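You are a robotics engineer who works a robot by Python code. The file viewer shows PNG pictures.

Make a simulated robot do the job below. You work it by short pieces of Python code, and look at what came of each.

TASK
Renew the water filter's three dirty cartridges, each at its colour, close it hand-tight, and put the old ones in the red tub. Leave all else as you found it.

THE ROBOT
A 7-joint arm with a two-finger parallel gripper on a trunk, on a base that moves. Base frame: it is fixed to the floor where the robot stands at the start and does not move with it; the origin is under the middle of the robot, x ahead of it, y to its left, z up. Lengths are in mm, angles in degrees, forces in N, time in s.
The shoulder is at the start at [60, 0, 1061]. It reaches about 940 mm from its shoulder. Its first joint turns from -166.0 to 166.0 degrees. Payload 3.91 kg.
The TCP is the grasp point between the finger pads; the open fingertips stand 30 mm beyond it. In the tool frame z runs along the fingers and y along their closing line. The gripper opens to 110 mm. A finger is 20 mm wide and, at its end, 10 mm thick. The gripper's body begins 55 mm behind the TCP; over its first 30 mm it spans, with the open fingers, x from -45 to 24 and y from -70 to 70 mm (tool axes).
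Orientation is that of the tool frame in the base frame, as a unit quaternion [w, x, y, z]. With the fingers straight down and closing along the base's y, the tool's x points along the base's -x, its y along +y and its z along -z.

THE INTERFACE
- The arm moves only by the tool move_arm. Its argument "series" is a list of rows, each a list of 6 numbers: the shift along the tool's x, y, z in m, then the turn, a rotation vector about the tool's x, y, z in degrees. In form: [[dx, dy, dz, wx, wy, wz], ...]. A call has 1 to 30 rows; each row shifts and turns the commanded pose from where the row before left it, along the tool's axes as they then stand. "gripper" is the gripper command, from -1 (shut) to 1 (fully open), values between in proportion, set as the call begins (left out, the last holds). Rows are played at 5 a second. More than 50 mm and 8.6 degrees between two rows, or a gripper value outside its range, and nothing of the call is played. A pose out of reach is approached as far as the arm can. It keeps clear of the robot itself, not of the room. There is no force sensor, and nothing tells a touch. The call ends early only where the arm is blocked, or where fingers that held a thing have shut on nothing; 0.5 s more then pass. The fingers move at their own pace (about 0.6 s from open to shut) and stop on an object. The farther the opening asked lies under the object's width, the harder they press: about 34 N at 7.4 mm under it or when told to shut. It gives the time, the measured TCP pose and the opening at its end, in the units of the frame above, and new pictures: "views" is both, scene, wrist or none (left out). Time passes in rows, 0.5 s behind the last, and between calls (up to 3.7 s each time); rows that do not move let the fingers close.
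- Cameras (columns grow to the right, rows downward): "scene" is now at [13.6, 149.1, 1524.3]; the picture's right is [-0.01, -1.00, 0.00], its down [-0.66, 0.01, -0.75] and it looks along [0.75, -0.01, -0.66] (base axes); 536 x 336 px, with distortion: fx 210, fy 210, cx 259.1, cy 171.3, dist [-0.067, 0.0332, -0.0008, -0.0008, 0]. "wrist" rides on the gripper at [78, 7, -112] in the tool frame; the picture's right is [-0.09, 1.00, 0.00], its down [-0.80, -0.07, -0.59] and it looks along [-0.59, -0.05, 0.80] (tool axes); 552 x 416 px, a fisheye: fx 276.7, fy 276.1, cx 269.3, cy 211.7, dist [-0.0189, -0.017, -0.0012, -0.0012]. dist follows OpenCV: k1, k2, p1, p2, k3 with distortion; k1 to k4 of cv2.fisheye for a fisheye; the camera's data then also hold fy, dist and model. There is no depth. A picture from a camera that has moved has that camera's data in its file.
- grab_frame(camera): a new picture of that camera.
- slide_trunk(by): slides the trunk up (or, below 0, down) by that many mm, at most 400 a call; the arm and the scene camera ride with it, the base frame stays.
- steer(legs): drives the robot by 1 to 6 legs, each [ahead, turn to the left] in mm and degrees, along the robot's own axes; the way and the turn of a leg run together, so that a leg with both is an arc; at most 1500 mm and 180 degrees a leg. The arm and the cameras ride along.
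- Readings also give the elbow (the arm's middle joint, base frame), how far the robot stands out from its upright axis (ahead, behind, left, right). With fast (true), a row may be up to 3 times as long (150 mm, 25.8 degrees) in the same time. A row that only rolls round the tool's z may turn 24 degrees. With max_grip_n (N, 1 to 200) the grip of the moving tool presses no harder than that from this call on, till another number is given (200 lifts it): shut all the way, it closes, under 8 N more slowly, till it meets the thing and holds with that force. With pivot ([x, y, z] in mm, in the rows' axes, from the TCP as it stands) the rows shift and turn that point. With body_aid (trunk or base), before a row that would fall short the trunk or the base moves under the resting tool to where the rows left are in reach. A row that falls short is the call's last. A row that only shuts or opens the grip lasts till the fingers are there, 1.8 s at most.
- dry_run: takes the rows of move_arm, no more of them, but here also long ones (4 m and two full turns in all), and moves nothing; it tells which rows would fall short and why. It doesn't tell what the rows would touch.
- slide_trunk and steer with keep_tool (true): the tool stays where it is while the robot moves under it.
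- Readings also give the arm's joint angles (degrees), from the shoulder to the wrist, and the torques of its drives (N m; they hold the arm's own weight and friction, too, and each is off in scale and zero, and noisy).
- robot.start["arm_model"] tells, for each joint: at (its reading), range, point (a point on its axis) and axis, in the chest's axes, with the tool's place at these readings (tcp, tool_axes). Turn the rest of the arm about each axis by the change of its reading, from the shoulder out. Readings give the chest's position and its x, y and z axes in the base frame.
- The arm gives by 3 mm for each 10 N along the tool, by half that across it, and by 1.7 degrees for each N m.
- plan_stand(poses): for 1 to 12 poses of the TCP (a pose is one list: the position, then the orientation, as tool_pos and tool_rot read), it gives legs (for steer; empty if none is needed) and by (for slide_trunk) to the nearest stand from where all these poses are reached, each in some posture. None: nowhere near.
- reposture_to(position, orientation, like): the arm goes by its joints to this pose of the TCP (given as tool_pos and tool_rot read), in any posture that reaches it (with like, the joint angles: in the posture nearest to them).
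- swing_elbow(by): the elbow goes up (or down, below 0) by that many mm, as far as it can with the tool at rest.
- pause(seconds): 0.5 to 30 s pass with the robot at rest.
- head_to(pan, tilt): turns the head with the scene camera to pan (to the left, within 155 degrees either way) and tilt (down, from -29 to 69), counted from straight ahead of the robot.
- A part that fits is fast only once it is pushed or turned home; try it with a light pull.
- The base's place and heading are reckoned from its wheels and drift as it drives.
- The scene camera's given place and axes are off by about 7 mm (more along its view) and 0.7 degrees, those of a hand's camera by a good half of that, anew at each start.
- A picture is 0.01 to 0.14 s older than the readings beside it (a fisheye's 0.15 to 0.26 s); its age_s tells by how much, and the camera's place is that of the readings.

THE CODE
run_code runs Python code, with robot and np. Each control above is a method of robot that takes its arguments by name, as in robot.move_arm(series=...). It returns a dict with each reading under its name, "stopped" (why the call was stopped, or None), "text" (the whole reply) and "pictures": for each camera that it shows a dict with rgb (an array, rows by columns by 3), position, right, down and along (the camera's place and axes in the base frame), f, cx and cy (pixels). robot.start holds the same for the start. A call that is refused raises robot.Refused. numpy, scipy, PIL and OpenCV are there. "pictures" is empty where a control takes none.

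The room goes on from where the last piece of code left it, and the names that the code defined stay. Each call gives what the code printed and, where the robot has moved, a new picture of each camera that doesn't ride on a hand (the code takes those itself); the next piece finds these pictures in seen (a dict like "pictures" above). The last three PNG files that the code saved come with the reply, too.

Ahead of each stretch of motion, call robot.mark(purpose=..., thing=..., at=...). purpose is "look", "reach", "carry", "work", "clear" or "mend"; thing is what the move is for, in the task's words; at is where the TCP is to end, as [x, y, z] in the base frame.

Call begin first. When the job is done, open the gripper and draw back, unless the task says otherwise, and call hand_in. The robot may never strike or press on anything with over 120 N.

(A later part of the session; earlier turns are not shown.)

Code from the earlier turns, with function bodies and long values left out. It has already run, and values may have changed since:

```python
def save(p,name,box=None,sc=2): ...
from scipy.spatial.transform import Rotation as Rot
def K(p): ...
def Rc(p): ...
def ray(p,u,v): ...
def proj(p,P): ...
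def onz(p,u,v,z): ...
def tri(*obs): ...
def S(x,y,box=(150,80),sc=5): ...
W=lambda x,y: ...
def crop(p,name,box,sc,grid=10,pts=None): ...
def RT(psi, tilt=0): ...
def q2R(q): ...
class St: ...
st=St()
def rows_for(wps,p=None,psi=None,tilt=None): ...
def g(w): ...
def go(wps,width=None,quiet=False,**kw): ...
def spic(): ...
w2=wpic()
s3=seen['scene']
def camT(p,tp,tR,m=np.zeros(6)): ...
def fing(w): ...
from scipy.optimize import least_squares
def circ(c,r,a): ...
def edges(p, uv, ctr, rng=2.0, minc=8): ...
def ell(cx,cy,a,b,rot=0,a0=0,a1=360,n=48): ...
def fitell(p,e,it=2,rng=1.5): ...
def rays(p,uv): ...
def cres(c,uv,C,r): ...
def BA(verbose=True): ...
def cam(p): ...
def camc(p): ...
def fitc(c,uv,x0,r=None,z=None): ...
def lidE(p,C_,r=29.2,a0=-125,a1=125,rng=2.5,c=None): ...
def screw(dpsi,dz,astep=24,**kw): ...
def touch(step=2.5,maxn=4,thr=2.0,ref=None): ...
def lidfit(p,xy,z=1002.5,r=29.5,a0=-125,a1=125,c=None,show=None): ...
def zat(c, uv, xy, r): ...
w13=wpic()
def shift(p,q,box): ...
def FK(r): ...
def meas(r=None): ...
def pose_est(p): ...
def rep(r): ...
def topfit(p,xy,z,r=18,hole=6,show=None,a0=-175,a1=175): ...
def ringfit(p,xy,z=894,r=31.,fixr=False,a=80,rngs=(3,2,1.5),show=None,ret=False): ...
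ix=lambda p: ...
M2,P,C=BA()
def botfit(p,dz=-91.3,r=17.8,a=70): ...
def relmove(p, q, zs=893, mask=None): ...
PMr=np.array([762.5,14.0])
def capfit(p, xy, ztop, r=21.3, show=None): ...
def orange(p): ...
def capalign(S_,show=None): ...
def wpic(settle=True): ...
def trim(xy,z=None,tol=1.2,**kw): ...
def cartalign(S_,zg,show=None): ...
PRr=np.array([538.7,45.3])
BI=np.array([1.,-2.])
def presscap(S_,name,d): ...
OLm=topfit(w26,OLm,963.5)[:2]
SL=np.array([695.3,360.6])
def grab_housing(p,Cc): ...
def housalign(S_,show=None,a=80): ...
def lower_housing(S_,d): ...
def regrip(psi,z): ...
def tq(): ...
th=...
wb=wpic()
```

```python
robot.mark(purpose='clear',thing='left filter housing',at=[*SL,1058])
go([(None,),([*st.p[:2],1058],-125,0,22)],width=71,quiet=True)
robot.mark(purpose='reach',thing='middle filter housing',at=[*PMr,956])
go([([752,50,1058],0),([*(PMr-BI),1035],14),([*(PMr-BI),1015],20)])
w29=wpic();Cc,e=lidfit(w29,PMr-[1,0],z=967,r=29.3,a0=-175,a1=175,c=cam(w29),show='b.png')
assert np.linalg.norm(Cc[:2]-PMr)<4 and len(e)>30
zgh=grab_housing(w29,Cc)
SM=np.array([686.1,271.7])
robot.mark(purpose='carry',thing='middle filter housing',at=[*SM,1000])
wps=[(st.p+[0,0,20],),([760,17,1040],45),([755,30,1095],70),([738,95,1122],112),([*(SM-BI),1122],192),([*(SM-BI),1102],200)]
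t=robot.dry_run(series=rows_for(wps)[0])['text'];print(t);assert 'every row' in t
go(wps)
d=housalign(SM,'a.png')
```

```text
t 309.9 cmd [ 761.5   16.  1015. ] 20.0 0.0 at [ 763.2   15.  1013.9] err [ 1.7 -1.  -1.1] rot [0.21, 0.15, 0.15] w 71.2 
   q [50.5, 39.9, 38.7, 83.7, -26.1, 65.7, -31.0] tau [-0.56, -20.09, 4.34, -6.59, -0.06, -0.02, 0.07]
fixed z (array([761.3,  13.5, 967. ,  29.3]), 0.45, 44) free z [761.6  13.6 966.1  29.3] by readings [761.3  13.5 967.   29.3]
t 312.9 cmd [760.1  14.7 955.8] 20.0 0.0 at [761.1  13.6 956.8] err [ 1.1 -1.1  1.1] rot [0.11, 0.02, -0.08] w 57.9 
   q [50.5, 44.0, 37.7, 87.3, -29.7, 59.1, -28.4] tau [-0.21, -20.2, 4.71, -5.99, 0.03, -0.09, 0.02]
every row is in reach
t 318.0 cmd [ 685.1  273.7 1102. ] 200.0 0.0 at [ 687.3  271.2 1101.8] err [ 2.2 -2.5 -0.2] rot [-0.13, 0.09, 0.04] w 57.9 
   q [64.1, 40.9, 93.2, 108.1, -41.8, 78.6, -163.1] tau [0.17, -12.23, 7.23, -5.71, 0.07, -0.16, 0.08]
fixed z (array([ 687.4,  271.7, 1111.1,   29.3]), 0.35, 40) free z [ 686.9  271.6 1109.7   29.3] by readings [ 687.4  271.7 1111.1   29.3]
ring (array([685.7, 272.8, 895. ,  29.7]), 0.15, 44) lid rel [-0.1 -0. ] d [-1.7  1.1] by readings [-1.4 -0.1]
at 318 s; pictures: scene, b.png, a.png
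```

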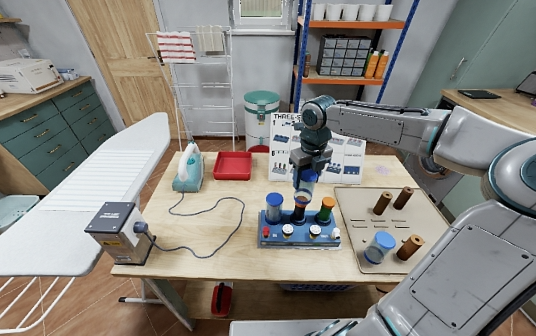

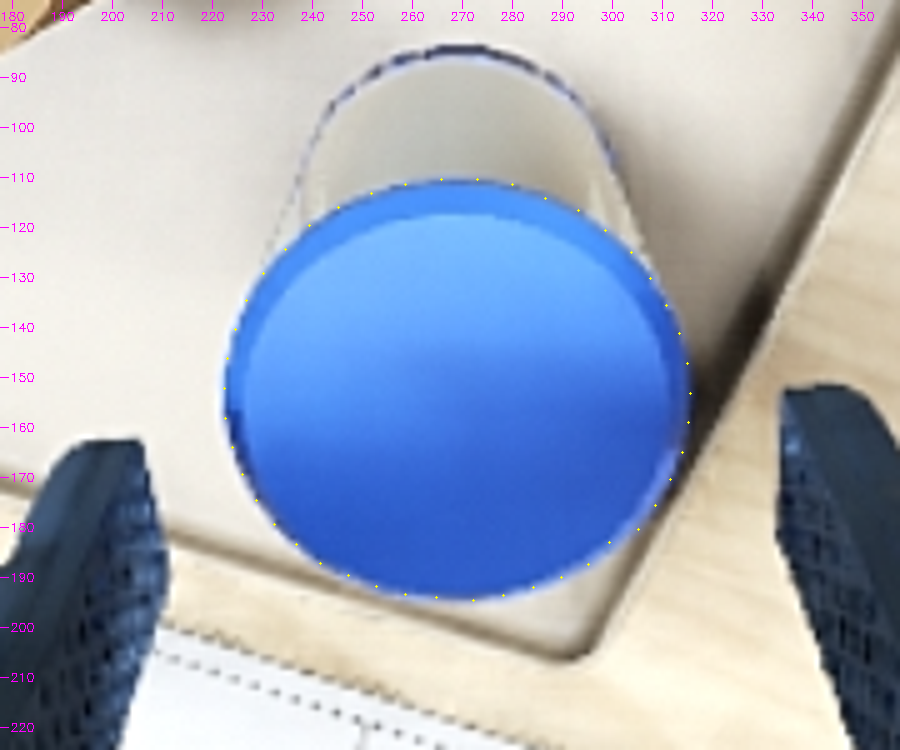

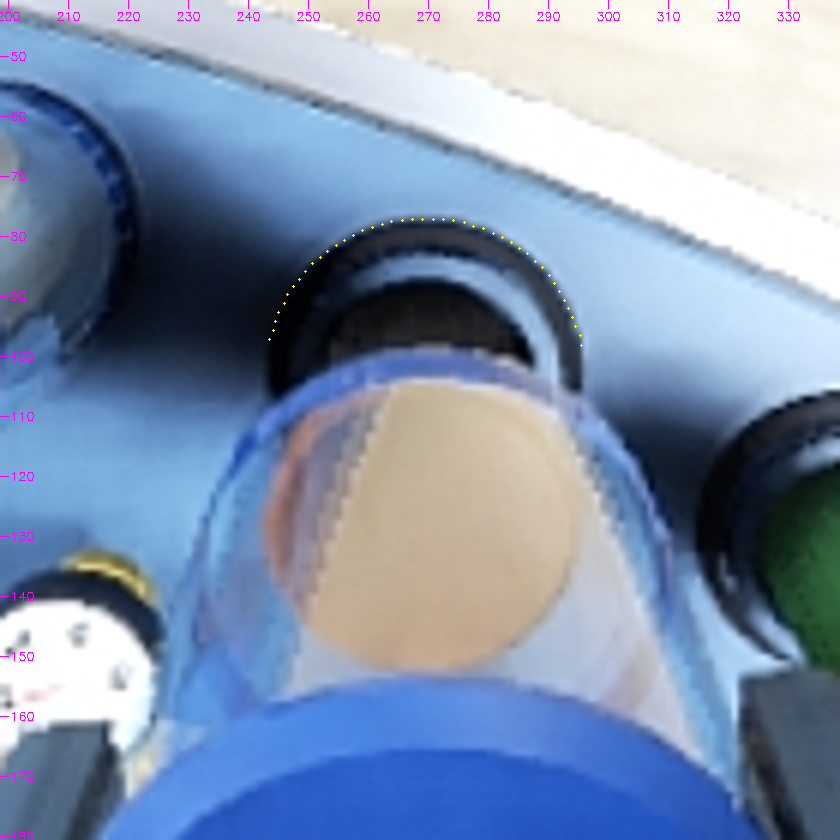

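```python
d=lower_housing(SM,d);assert np.linalg.norm(d)<3
def start_thread(S_,name,d,psi_end):
    robot.mark(purpose='work',thing=name,at=[*S_,992])
    xy=st.p[:2]+d*.7
    go([([*xy,1007],),([*xy,zgh+41.7],None,None,3.2)]);z0=meas()[2]
    assert z0<zgh+48
    go([(st.p-[0,0,.2],st.psi-20,0,None,10),(st.p-[0,0,3],psi_end,0,None,24)])
    print('sank',z0-meas()[2])
start_thread(SM,'middle filter housing',d,-156)
wb=wpic(False);crop(wb,'b.png',(150,20,400,270),4)
```

```text
t 319.9 cmd [ 683.6  274.6 1050. ] 200.0 0.0 at [ 687.2  272.  1050.4] err [ 3.5 -2.6  0.4] rot [-0.02, 0.11, -0.19] w 57.9 
   q [61.9, 43.1, 88.3, 113.0, -45.7, 72.4, -160.1] tau [-0.05, -12.4, 7.22, -4.86, -0.1, -0.17, 0.06]
t 321.1 cmd [ 682.9  274.4 1011. ] 200.0 0.0 at [ 687.7  272.9 1012.2] err [ 4.8 -1.5  1.2] rot [-0.02, 0.11, -0.19] w 57.9 
   q [59.6, 45.0, 83.8, 115.9, -49.3, 67.9, -157.8] tau [-0.26, -13.5, 7.4, -4.78, -0.05, -0.07, 0.06]
fixed z (array([ 687.4,  272.3, 1021.6,   29.3]), 0.62, 39) free z [ 687.1  272.2 1020.7   29.3] by readings [ 687.4  272.3 1021.6   29.3]
ring (array([685.9, 271.9, 895. ,  29.7]), 0.25, 40) lid rel [-0.1 -0.2] d [-1.6 -0.4] by readings [-1.4 -0.8]
t 322.6 cmd [681.8 274.1 998.5] 200.0 0.0 at [ 686.4  272.1 1002.5] err [ 4.6 -2.   3.9] rot [-0.04, 0.23, -0.08] w 57.9 
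   q [59.1, 45.5, 82.7, 116.6, -50.3, 66.9, -157.3] tau [-1.03, -12.31, 5.88, -1.88, 0.4, 0.02, 0.12]
t 326.2 cmd [681.8 274.1 995.5] -156.0 0.0 at [686.8 272.7 999.7] err [ 5.  -1.4  4.1] rot [-0.02, 0.11, 0.01] w 57.9 
   q [5.2, 16.2, 6.3, 116.8, -2.5, 47.3, 155.1] tau [-0.17, -10.22, 1.3, -2.25, 0.26, 0.92, 0.03]
sank 2.807500180140778
at 326 s; pictures: scene, a.png, b.png
```

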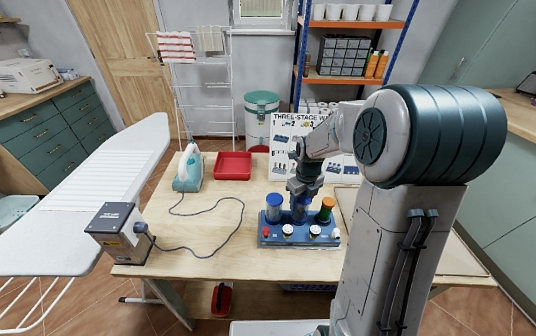

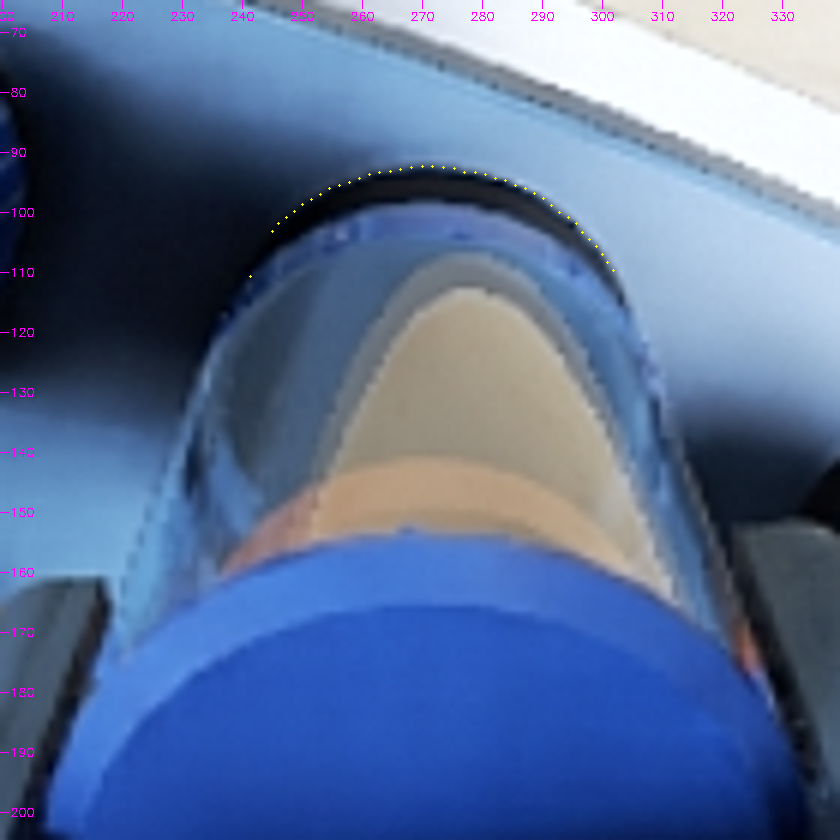

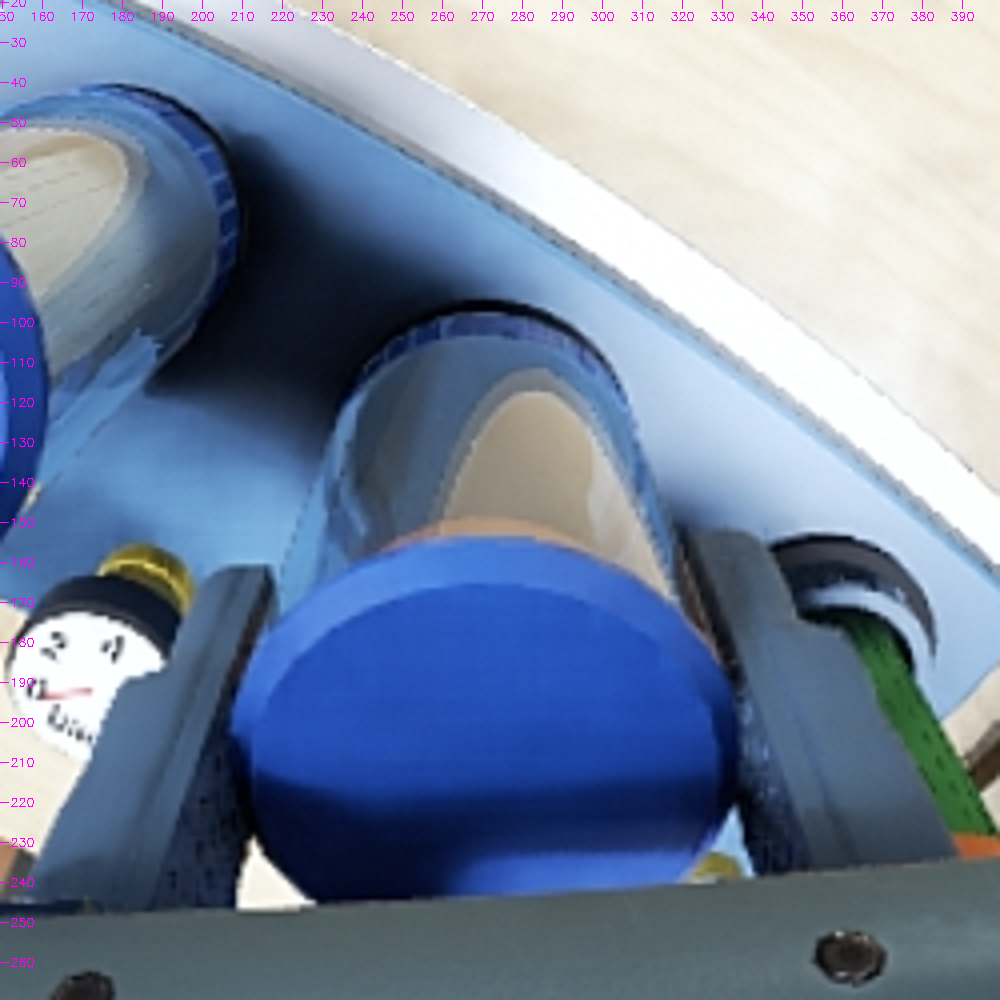

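```python
def regrip(S_,psi,z):
    xy=(st.p[:2]+S_-[2,-1.7])/2
    while True:
        wps=[(None,),([*xy,z],psi,0,None,24)]
        if 'every row' in robot.dry_run(series=rows_for(wps)[0])['text']: break
        psi-=3
    go(wps,width=70,quiet=True)
    d=S_-meas()[:2]
    go([(st.p+[*(d if np.linalg.norm(d)>1.3 else (0,0)),0],)],width=0)
    if st.r['gripper_width']>60: go([(None,)],width=0)
def tighten(th):
    screw(-(th-22),-(th-22)/120);th=22
    while tq()[0]<.12 and th>3:
        screw(-7,-.05,quiet=True);th-=7;print(th,st.psi,np.round(tq(),2).tolist(),meas())
    while st.r['joint angles'][6]<169:
        screw(-2 if tq()[0]<.45 else -1.2,0,quiet=True);st.r=robot.pause(seconds=.5);print(st.psi,np.round(tq(),2).tolist(),meas(),st.r['joint angles'][6])
        if tq()[0]>.75: return True
    return False
th=736
regrip(SM,213,997);dp=st.psi+160;screw(-dp,-3);th-=dp
regrip(SM,213,994);print(th)
print(tighten(th))
wb=wpic(False);crop(wb,'b.png',(150,20,400,270),4)
```

```text
t 331.2 cmd [683.  273.8 997. ] 213.0 0.0 at [685.4 271.2 997.8] err [ 2.5 -2.5  0.8] rot [-0.08, -0.14, -0.12] w 58.7 
   q [59.6, 47.8, 84.2, 117.2, -52.7, 68.0, -168.3] tau [-0.59, -13.47, 7.36, -4.27, 0.0, -0.14, 0.04]
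t 334.8 cmd [683.  273.8 994. ] -160.0 0.0 at [684.9 272.1 994.8] err [ 2.  -1.6  0.8] rot [-0.11, -0.02, -0.3] w 58.7 
   q [3.7, 16.3, 4.5, 117.5, -1.8, 46.2, 158.7] tau [-0.36, -13.72, 0.71, -4.93, 0.0, 0.42, 0.11]
t 339.9 cmd [683.5 273.6 994. ] 213.0 0.0 at [685.8 271.4 993.6] err [ 2.3 -2.2 -0.4] rot [-0.19, -0.18, -0.23] w 58.1 
   q [59.3, 48.6, 84.1, 117.5, -53.8, 68.1, -167.5] tau [-1.49, -13.29, 8.18, -4.2, 0.31, -0.5, 0.02]
363.0
t 343.3 cmd [683.5 273.6 991.2] -128.0 0.0 at [685.5 272.  991. ] err [ 2.  -1.6 -0.2] rot [-0.2, 0.16, -0.2] w 58.1 
   q [8.7, 16.9, 10.4, 117.7, -4.5, 45.7, 129.2] tau [-1.77, -14.42, 1.94, -5.7, 0.39, 0.42, 0.1]
15 -135.0 [0.06, -0.44] [685.4 271.7 991.1]
8 -142.0 [0.13, 0.03] [685.6 271.7 990.7]
-144.0 [0.12, 0.17] [685.3 271.8 990.8] 143.5
-146.0 [0.47, 0.52] [685.7 272.1 991. ] 145.0
-147.2 [0.62, 0.55] [685.4 271.9 990.6] 146.1
-148.39999999999998 [0.68, 0.94] [685.8 271.9 990.9] 146.9
-149.59999999999997 [0.83, 1.27] [685.6 271.9 990.8] 147.8
True
at 349 s; pictures: scene, b.png
```

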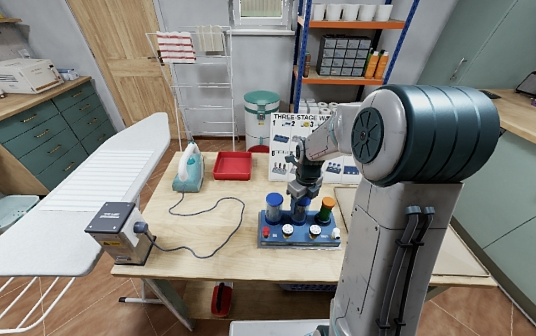

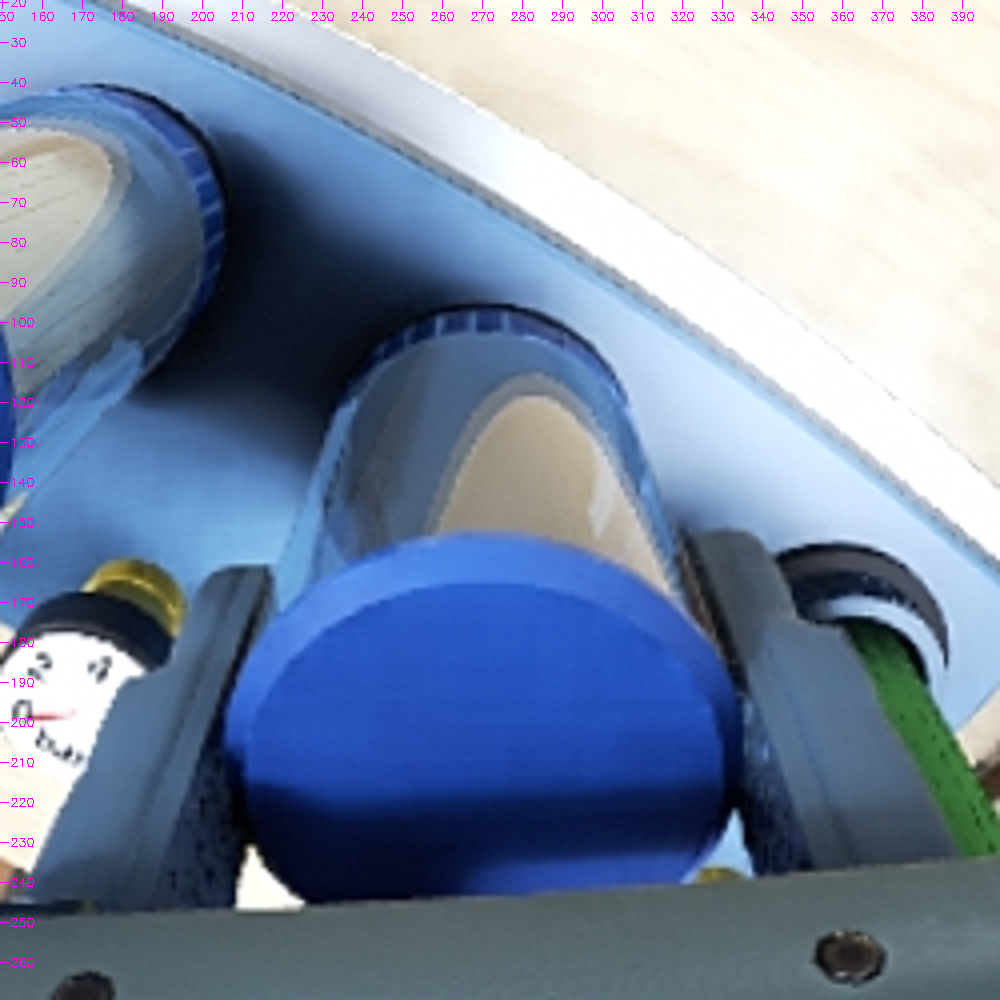

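```python
screw(-1.2,0,quiet=True);st.r=robot.pause(seconds=.5);print(st.psi,np.round(tq(),2).tolist())
robot.mark(purpose='clear',thing='middle filter housing',at=[*SM,1058])
go([(None,),([*st.p[:2],1058],-126,0,22)],width=71,quiet=True)
robot.mark(purpose='reach',thing='right filter housing',at=[*PRr,956])
go([([556,72,1058],8),([*(PRr-BI),1035],24),([*(PRr-BI),1015],30)])
w30=wpic();Cc,e=lidfit(w30,PRr,z=967,r=29.3,a0=-175,a1=175,c=cam(w30),show='b.png')
assert np.linalg.norm(Cc[:2]-PRr)<4 and len(e)>30
zgh=grab_housing(w30,Cc)
SR=np.array([677.2,182.6])
robot.mark(purpose='carry',thing='right filter housing',at=[*SR,1000])
wps=[(st.p+[0,0,20],),([538,47,1040],55),([545,55,1095],78),([585,95,1122],112),([*(SR-BI),1122],182),([*(SR-BI),1102],190)]
t=robot.dry_run(series=rows_for(wps)[0])['text'];print(t);assert 'every row' in t
go(wps)
d=housalign(SR,'a.png')
```

```text
-150.79999999999995 [0.65, 1.45]
t 356.1 cmd [ 537.7   47.3 1015. ] 30.0 0.0 at [ 538.    45.3 1015.3] err [ 0.3 -2.   0.3] rot [0.06, -0.22, -0.34] w 70.7 
   q [45.2, 8.0, 6.6, 125.2, -1.0, 46.9, -71.2] tau [-0.66, -10.92, 0.52, -5.98, 0.05, -0.02, 0.08]
fixed z (array([538.9,  44.1, 967. ,  29.3]), 0.5, 44) free z [539.3  44.2 966.1  29.3] by readings [538.9  44.1 967.   29.3]
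t 358.8 cmd [538.   46.2 956.3] 30.0 0.0 at [540.6  43.8 956.1] err [ 2.7 -2.5 -0.2] rot [0.11, 0.03, 0.13] w 58.3 
   q [44.4, 14.8, 6.0, 128.4, -2.3, 36.9, -70.2] tau [-0.65, -12.23, 0.72, -4.95, -0.09, -0.12, 0.07]
every row is in reach
t 363.8 cmd [ 676.2  184.6 1102. ] 190.0 0.0 at [ 677.3  183.1 1102.4] err [ 1.1 -1.5  0.4] rot [-0.21, -0.25, -0.24] w 58.3 
   q [75.1, 32.7, 85.8, 107.3, -34.4, 73.1, -172.1] tau [0.28, -10.79, 5.97, -6.68, 0.06, -0.02, 0.07]
fixed z (array([ 679.1,  182.7, 1113. ,   29.3]), 0.45, 42) free z [ 678.9  182.8 1112.5   29.3] by readings [ 679.1  182.7 1113.    29.3]
ring (array([677. , 182.4, 895. ,  29.7]), 0.13, 44) lid rel [1.2 0.2] d [-2.  -0.4] by readings [-0.7  0. ]
at 364 s; pictures: scene, b.png, a.png
```

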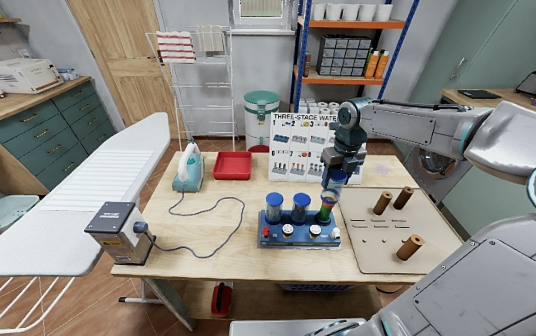

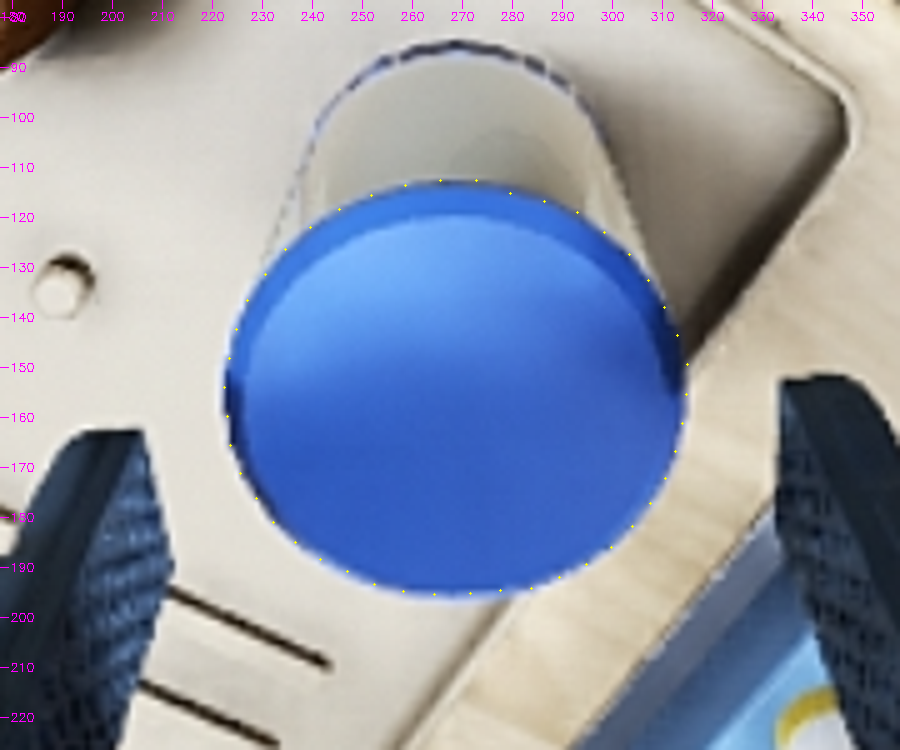

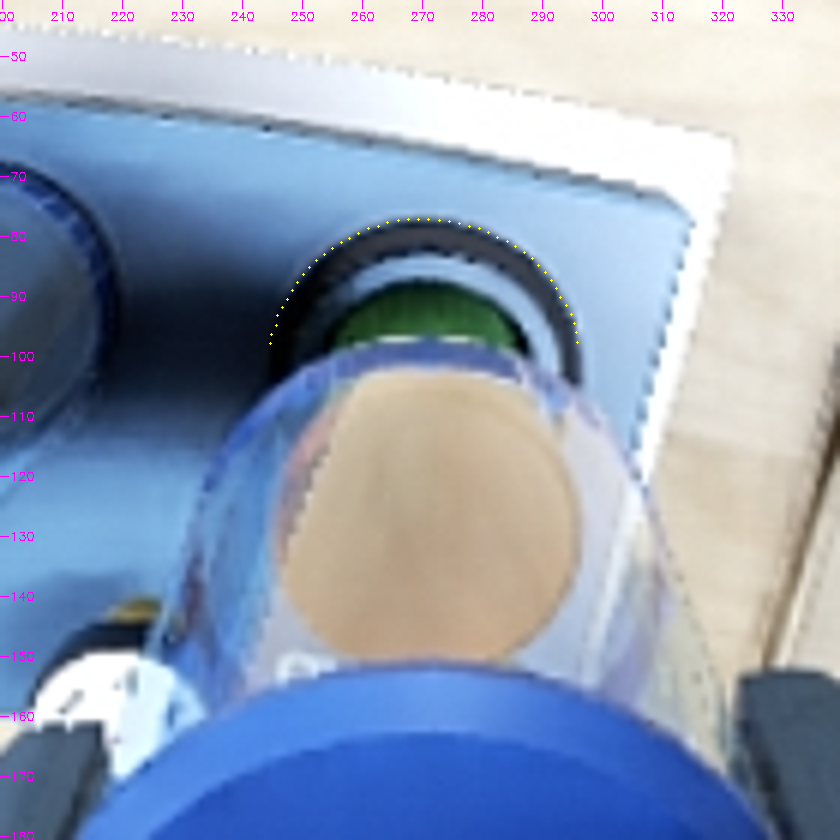

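```python
xy=st.p[:2]+d*.85
go([([*xy,1096],184),([*xy,1076],None,None,10),([*xy,1050],None,None,13)])
assert meas()[2]-st.p[2]<4
xy=st.p[:2]+(SR-[1.2,.2]-meas()[:2])*.7
go([([*xy,1011],186,None,13)])
d=housalign(SR,'a.png',a=60);assert np.linalg.norm(d)<3
start_thread(SR,'right filter housing',d,-169)
wb=wpic(False);crop(wb,'b.png',(150,20,400,270),4)
```

```text
t 365.7 cmd [ 674.5  184.3 1050. ] 184.0 0.0 at [ 676.1  182.3 1050.7] err [ 1.6 -2.   0.7] rot [-0.11, -0.23, -0.1] w 58.3 
   q [73.1, 39.3, 84.5, 112.4, -42.5, 69.4, -159.8] tau [0.1, -12.25, 7.26, -5.83, 0.01, -0.12, -0.03]
t 366.9 cmd [ 674.4  184.4 1011. ] 186.0 0.0 at [ 678.3  181.4 1012. ] err [ 3.9 -3.   1. ] rot [-0.11, -0.01, 0.07] w 58.3 
   q [70.2, 42.0, 80.1, 114.8, -46.5, 65.5, -159.1] tau [-0.15, -13.25, 7.09, -5.23, 0.03, -0.14, 0.0]
fixed z (array([ 680. ,  181.3, 1022.7,   29.3]), 0.56, 40) free z [ 679.8  181.3 1022.3   29.3] by readings [ 680.   181.3 1022.7   29.3]
ring (array([676.8, 182.5, 895. ,  29.7]), 0.17, 40) lid rel [ 1.2 -0. ] d [-3.2  1.2] by readings [-1.5  1.3]
Traceback (most recent call last):
  File "code89", line 7, in <module>
    d=housalign(SR,'a.png',a=60);assert np.linalg.norm(d)<3
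                                        ^^^^^^^^^^^^^^^^^^^
AssertionError
at 367 s; pictures: scene, a.png
```

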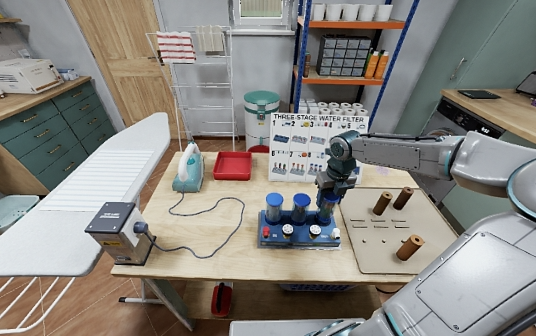

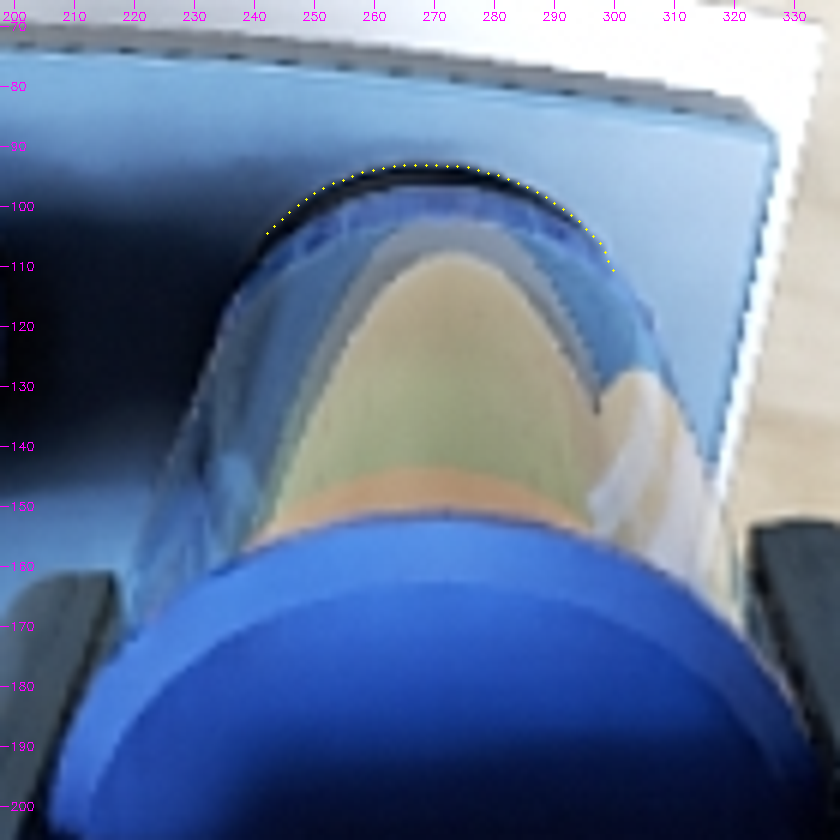

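```python
start_thread(SR,'right filter housing',d/.7*.9,-170)
wb=wpic(False);crop(wb,'b.png',(150,20,400,270),4)
```

```text
t 368.5 cmd [671.5 185.5 997.8] 186.0 0.0 at [ 673.3  183.3 1002.7] err [ 1.8 -2.2  4.9] rot [-0.21, -0.36, -0.16] w 58.3 
   q [70.4, 42.0, 79.6, 116.6, -47.5, 63.6, -158.1] tau [-0.54, -10.43, 4.5, -1.94, -0.05, -0.42, 0.07]
t 372.2 cmd [671.5 185.5 994.8] -170.0 0.0 at [673.9 182.3 998. ] err [ 2.4 -3.2  3.2] rot [0.1, 0.12, 0.1] w 57.8 
   q [15.9, 16.6, 4.4, 116.4, -1.7, 47.3, 155.9] tau [-1.3, -10.44, 1.16, -2.48, 0.2, 0.95, 0.12]
sank 4.645467768981121
at 372 s; pictures: scene, b.png
```

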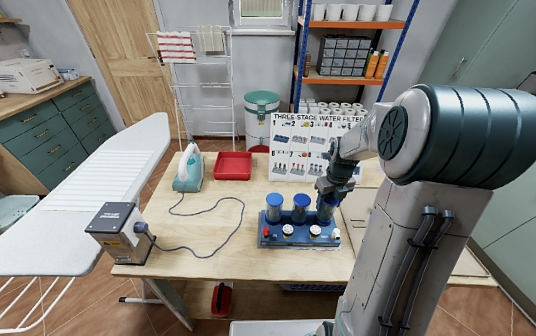

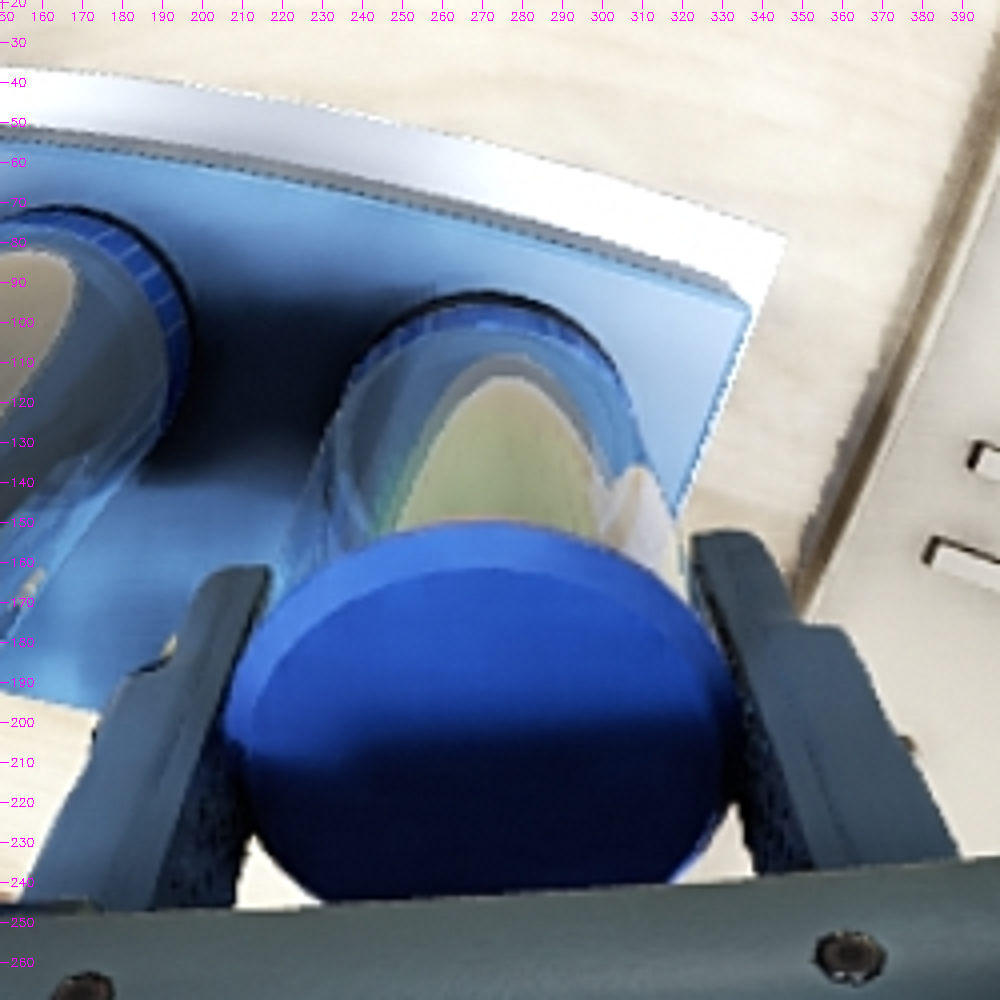

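```python
th=1091-356
regrip(SR,200,997);dp=st.psi+176;screw(-dp,-3);th-=dp
regrip(SR,200,994);print(th)
screw(-(th-14),-(th-14)/120);th=14
while st.r['joint angles'][6]<166 and not(tq()[0]>.15 and tq()[1]>.1):
    screw(-4,-.03,quiet=True);th-=4;print(th,st.psi,np.round(tq(),2).tolist(),meas())
while st.r['joint angles'][6]<169:
    screw(-1.5,0,quiet=True);th-=1.5;st.r=robot.pause(seconds=.5);print(th,st.psi,np.round(tq(),2).tolist(),meas(),st.r['joint angles'][6])
    if tq()[0]>.95 or tq()[1]>1.3 or (th<-4 and tq()[0]>.5): break
wb=wpic(False);crop(wb,'b.png',(150,20,400,270),4)
```

```text
t 377.1 cmd [675.8 183.7 997. ] 200.0 0.0 at [677.8 182.3 997.7] err [ 2.1 -1.4  0.7] rot [-0.13, 0.09, -0.08] w 58.1 
   q [70.4, 46.9, 82.3, 116.0, -51.8, 67.3, -168.8] tau [-0.91, -13.13, 6.81, -5.26, -0.33, -0.44, 0.04]
t 380.7 cmd [675.8 183.7 994. ] -176.0 0.0 at [676.7 181.7 993.8] err [ 0.9 -2.  -0.2] rot [-0.12, 0.11, 0.01] w 58.1 
   q [13.4, 17.3, 1.7, 116.2, -0.9, 46.7, 161.4] tau [0.05, -11.67, -0.42, -5.74, -0.1, -0.45, 0.06]
t 385.7 cmd [674.8 185.4 994. ] 200.0 0.0 at [677.2 183.  993.7] err [ 2.4 -2.5 -0.3] rot [-0.11, -0.02, 0.15] w 57.8 
   q [70.2, 46.8, 81.8, 116.4, -52.0, 66.5, -168.7] tau [-0.79, -13.16, 7.93, -2.94, 0.62, 0.0, 0.04]
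359.0
t 389.3 cmd [674.8 185.4 991.1] -145.0 0.0 at [676.8 183.2 990.6] err [ 2.  -2.2 -0.6] rot [-0.14, 0.07, -0.56] w 57.8 
   q [17.3, 17.6, 6.5, 116.5, -3.0, 46.1, 133.1] tau [-0.95, -13.59, 2.36, -6.58, 0.76, 0.46, -0.01]
10 -149.0 [0.04, -0.17] [676.7 182.8 990.4]
6 -153.0 [0.03, 0.23] [676.9 183.3 990.7]
2 -157.0 [0.08, 0.33] [676.8 183.  990.3]
-2 -161.0 [0.25, 0.83] [676.8 183.  990.2]
-3.5 -162.5 [0.03, 0.58] [677.1 182.6 990.4] 148.0
-5.0 -164.0 [0.49, 0.84] [677.  182.5 990.4] 149.0
-6.5 -165.5 [0.39, 1.07] [676.9 182.7 990.4] 150.2
-8.0 -167.0 [1.02, 1.61] [677.  182.6 990.2] 151.2
at 395 s; pictures: scene, b.png
```

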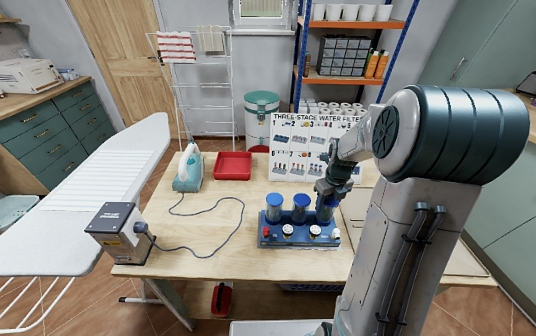

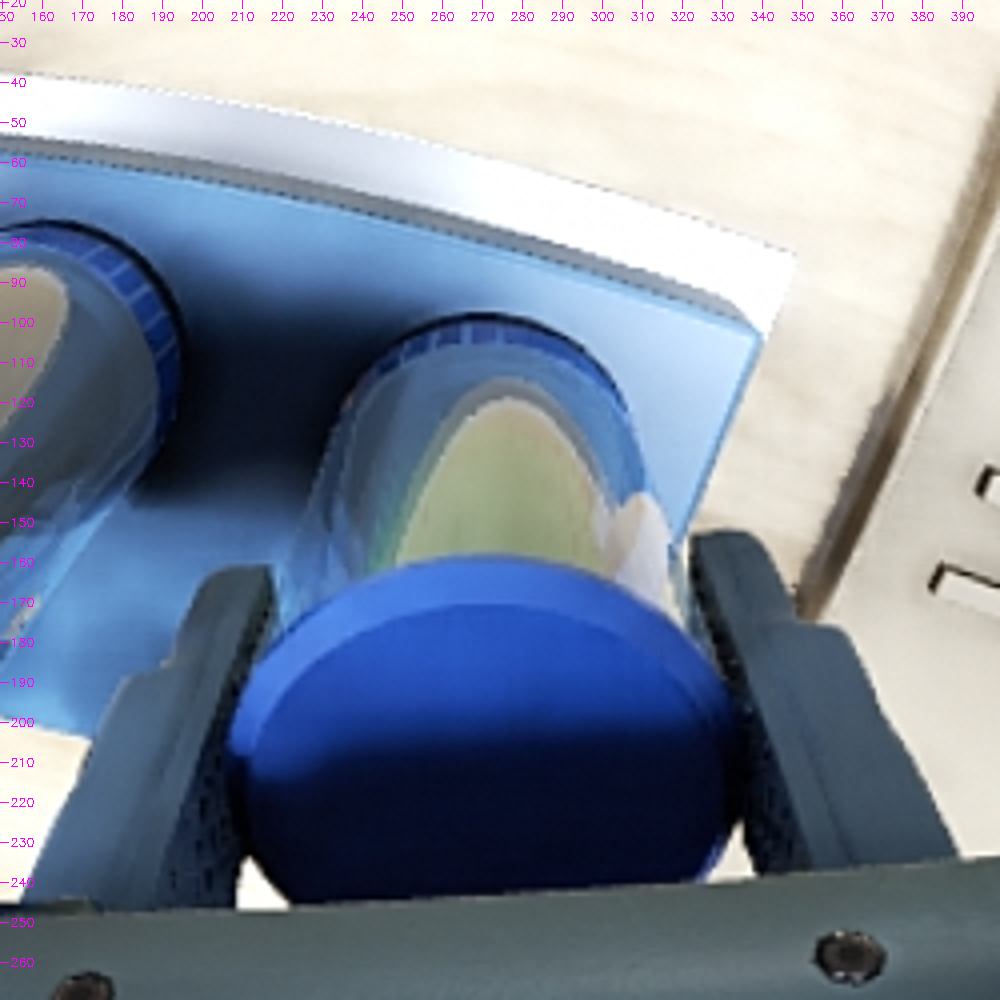

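```python
s=spic();print(s['position'],s3['position'])
X=np.array([[*SL,1005],[*SM,1005],[*SR,1005],P['gL'],P['gR'],P['pFL'],P['IN'],[595.5,49,868.6],[758,-159,963.5]])
U=np.array([(274.5,198.6),(301.8,199.1),(329,199.6),(287.9,228.9),(315.3,229.3),(257.3,248),(274.6,235.3),(364,240.4),(404.3,185)])
def sc_(x):
    q=dict(s);Rr=Rot.from_rotvec(x[3:],degrees=True).as_matrix()@Rc(s);q['position']=s['position']+x[:3];q['right'],q['down'],q['along']=Rr.T;return q
so=least_squares(lambda x:np.r_[(proj(sc_(x),X)-U).ravel()/.5,x/np.r_[6,6,6,.6,.6,.6]],np.zeros(6));print(so.x,so.fun[:18]*.5);SC=sc_(so.x)
print('bottom',onz(SC,214.5,179.5,860),onz(SC,248.5,180,860),'floor far',onz(SC,221,157,863),onz(SC,249,157.3,863))
for z in(895,900,905): print(z,[onz(SC,*u,z) for u in[(212.7,172.7),(250,173.2),(218,150.8),(251.5,151.5)]])
crop(s,'a.png',(195,135,285,195),12)
crop(w2,'b.png',(450,10,552,160),7);crop(w13,'c.png',(440,215,520,305),10)
print('poster',onz(SC,268,181,860),onz(cam(w2),*W(896,280),860))
```

```text
[ 226.6  447.1 1524.2] [ 226.7  447.2 1524.3]
[ 8.4 -1.3  1.2  0.  -0.7 -0.2] [ 0.3 -0.1  0.  -0.1 -0.2 -0.2 -0.2  0.1 -0.4  0.   0.2 -0.   0.1  0.1  0.1 -0.2  0.   0.3]
bottom [961.1 601.1 860. ] [946.  443.3 860. ] floor far [1130.   581.2  863. ] [1116.1  434.6  863. ]
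895 [array([969.5, 605.1, 895. ]), array([953.3, 435.1, 895. ]), array([1141.9,  593.8,  895. ]), array([1122.2,  420.4,  895. ])]
900 [array([963.6, 603.9, 900. ]), array([947.6, 435.1, 900. ]), array([1134.7,  592.6,  900. ]), array([1115.2,  420.6,  900. ])]
905 [array([957.8, 602.6, 905. ]), array([941.9, 435.2, 905. ]), array([1127.5,  591.4,  905. ]), array([1108.1,  420.8,  905. ])]
poster [932.5 354.1 860. ] [933.8 348.9 860. ]
at 395 s; pictures: a.png, b.png, c.png
```

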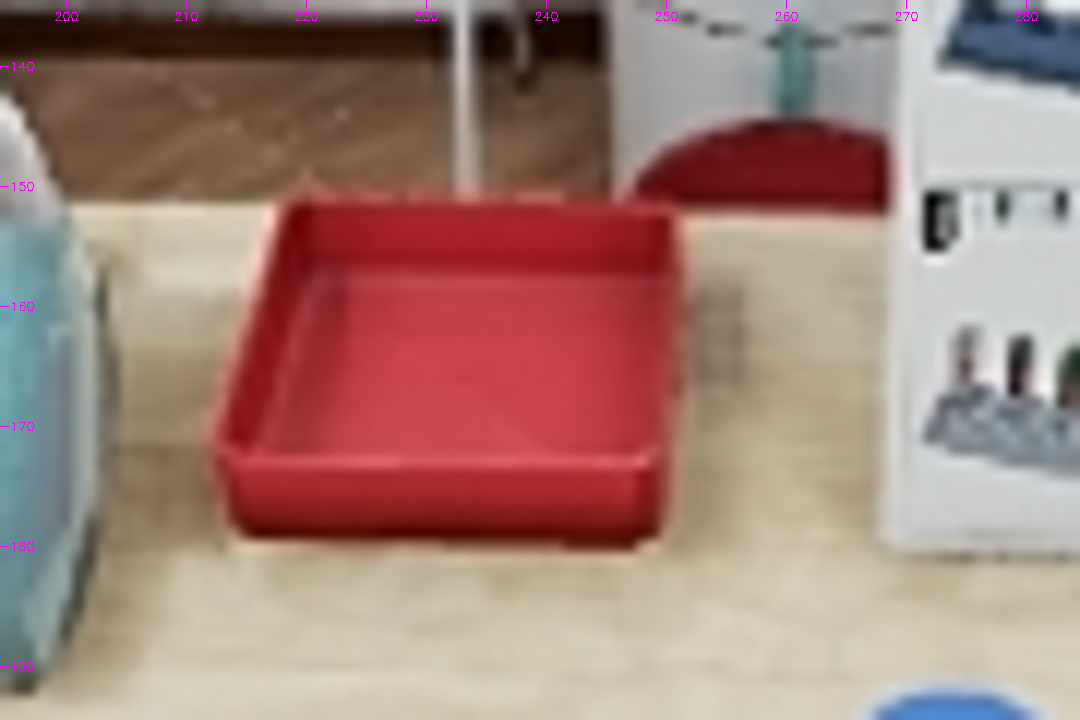

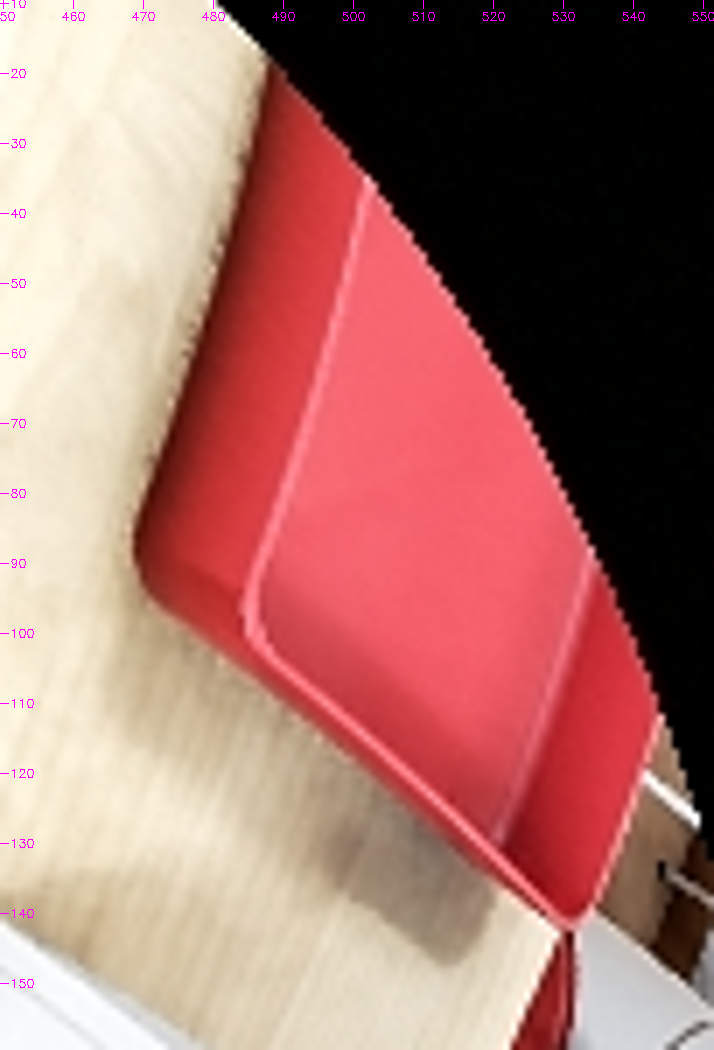

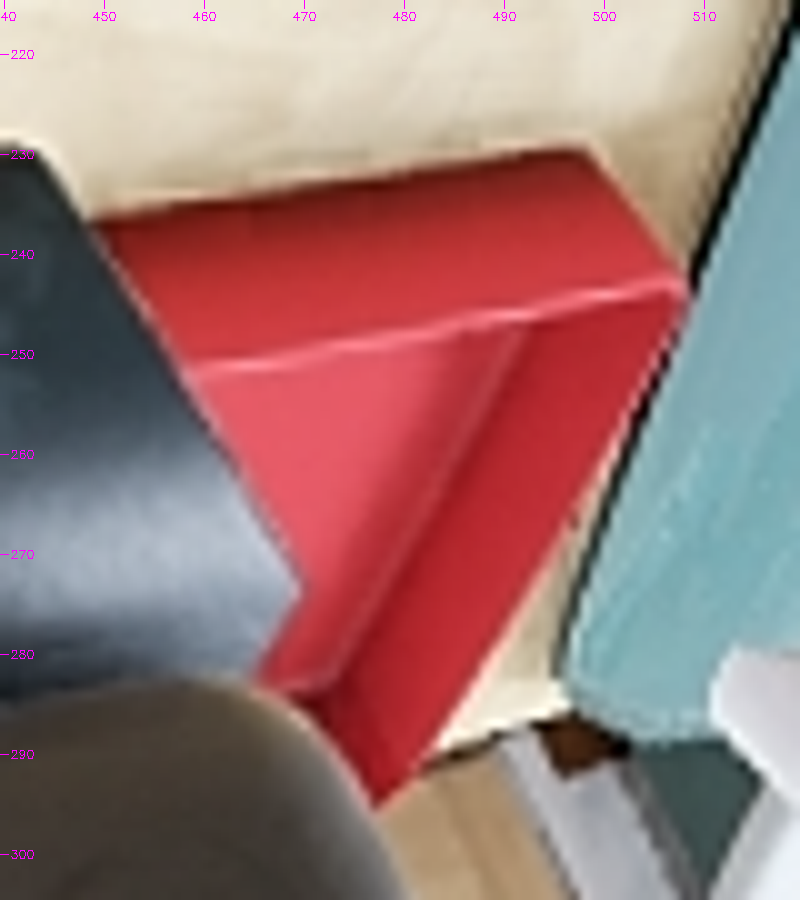

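```python
Ct=np.array([1037,513.]);yt=-5.2
def tubpt(x,y): return Ct+Rot.from_euler('z',yt,degrees=True).as_matrix()[:2,:2]@[x,y]
def T_(G,psi,tilt,back=0): return np.array(G,float)-RT(psi,tilt)[:,2]*(20+back)
PG,TG=-182,-60
def to_tub(G0,tx,ty):
    q=tubpt(tx,ty)
    return [(T_(G0+[0,0,25],PG,TG),PG,TG,25),(T_(G0+[0,5,125],-168,-52),-168,-52),(T_([690,150,1090],-105,-21),-105,-21),(T_([790,445,1070],-45,10),-45,10),(T_([q[0]-45,q[1]+3,985],yt-5,27),yt-5,27),(T_([*q,945],yt,30),yt,30,30)]
OLD=[('left',OLm,35,7,42),('right',np.array([716,-62.8]),35,7,-42),('middle',np.array([735.1,-160]),22,-44,0)]
for n,o,dep,tx,ty in OLD:
    G0=np.array([*o,963.5-dep])
    wps=[([*st.p[:2],1062],),([620,60,1062],-172,-18),(T_(G0,PG,TG,60)+[0,0,25],PG,TG),(T_(G0,PG,TG),)]
    big=lambda w:[(x[0],x[1] if len(x)>1 else None,x[2] if len(x)>2 else None,150,25) for x in w]
    w_=big(wps+to_tub(G0,tx,ty)+[(T_([*tubpt(tx,ty),881],yt,30),)])
    rows=rows_for(w_)[0];print(n,len(rows),robot.dry_run(series=rows)['text'],len(rows_for(to_tub(G0,tx,ty),T_(G0,PG,TG),PG,TG)[0]))
print(RT(PG,TG),RT(yt,30)@RT(PG,TG).T@[0,0,-1])
```

```text
left 17 every row is in reach 30
right 17 every row is in reach 29
middle 17 every row is in reach 29
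[[ 0.5 -0.   0.9]
 [-0.  -1.  -0. ]
 [ 0.9  0.  -0.5]] [ 1.  -0.1 -0. ]
at 395 s; pictures: scene
```

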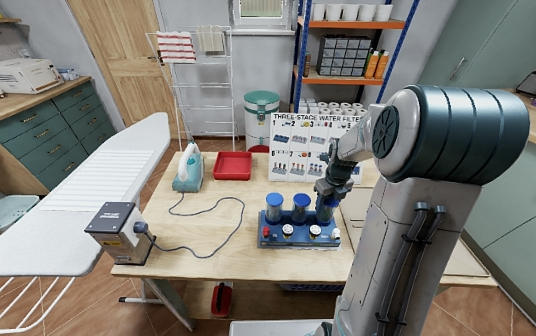

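```python
robot.mark(purpose='clear',thing='right filter housing',at=[*SR,1062])
go([(None,),([*st.p[:2],1062],None,None,22)],width=70,quiet=True)
w31=wpic();save(w31,'c.png')
for S_ in(SL,SM,SR): lidfit(w31,S_,z=1002.5,r=29.3,a0=-175,a1=175,c=cam(w31))
B3=np.array([1.3,-2,.3])
n,o,dep,tx,ty=OLD[0];G0=np.array([*o,963.5-dep])
robot.mark(purpose='reach',thing='first old cartridge',at=T_(G0,PG,TG).tolist())
wps=[([620,60,1062],-172,-18),(T_(G0,PG,TG,70)+[0,0,22]-B3,PG,-56),(T_(G0,PG,TG,50)-B3,PG,TG)]
assert 'every row' in robot.dry_run(series=rows_for(wps)[0])['text']
go(wps,width=58)
w32=wpic();print(st.r['elbow']);T=topfit(w32,o,963.5,show='a.png');save(w32,'b.png')
```

```text
fixed z (array([ 694.3,  359.3, 1002.5,   29.3]), 0.67, 44) free z [ 694.8  357.7 1004.1   29.3] by readings [ 694.3  359.3 1002.5   29.3]
fixed z (array([ 685.3,  270.7, 1002.5,   29.3]), 0.47, 40) free z [ 685.5  270.5 1003.1   29.3] by readings [ 685.3  270.7 1002.5   29.3]
fixed z (array([ 676.2,  182.1, 1002.5,   29.3]), 0.34, 39) free z [ 676.1  182.1 1002.4   29.3] by readings [ 676.2  182.1 1002.5   29.3]
t 399.5 cmd [470.3 -52.6 963.2] -182.0 -60.0 at [471.4 -56.2 959.9] err [ 1.  -3.6 -3.3] rot [-0.03, 0.25, -0.0] w 57.7 
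   q [70.0, 27.0, -13.0, 135.6, 88.2, 65.0, 20.5] tau [-0.46, -14.43, 0.07, -2.62, 0.23, 0.78, 0.06]
[313.3, 99.5, 1381.8]
r 18 (array([532.4, -55.9, 963.5,  18.1]), 0.4, 40) rel tool [61.  -0.   3.6]
r 6 (array([532.5, -55.9, 963.5,   6.1]), 0.13, 44) rel tool [61.1 -0.   3.6]
at 400 s; pictures: scene, c.png, a.png, b.png
```

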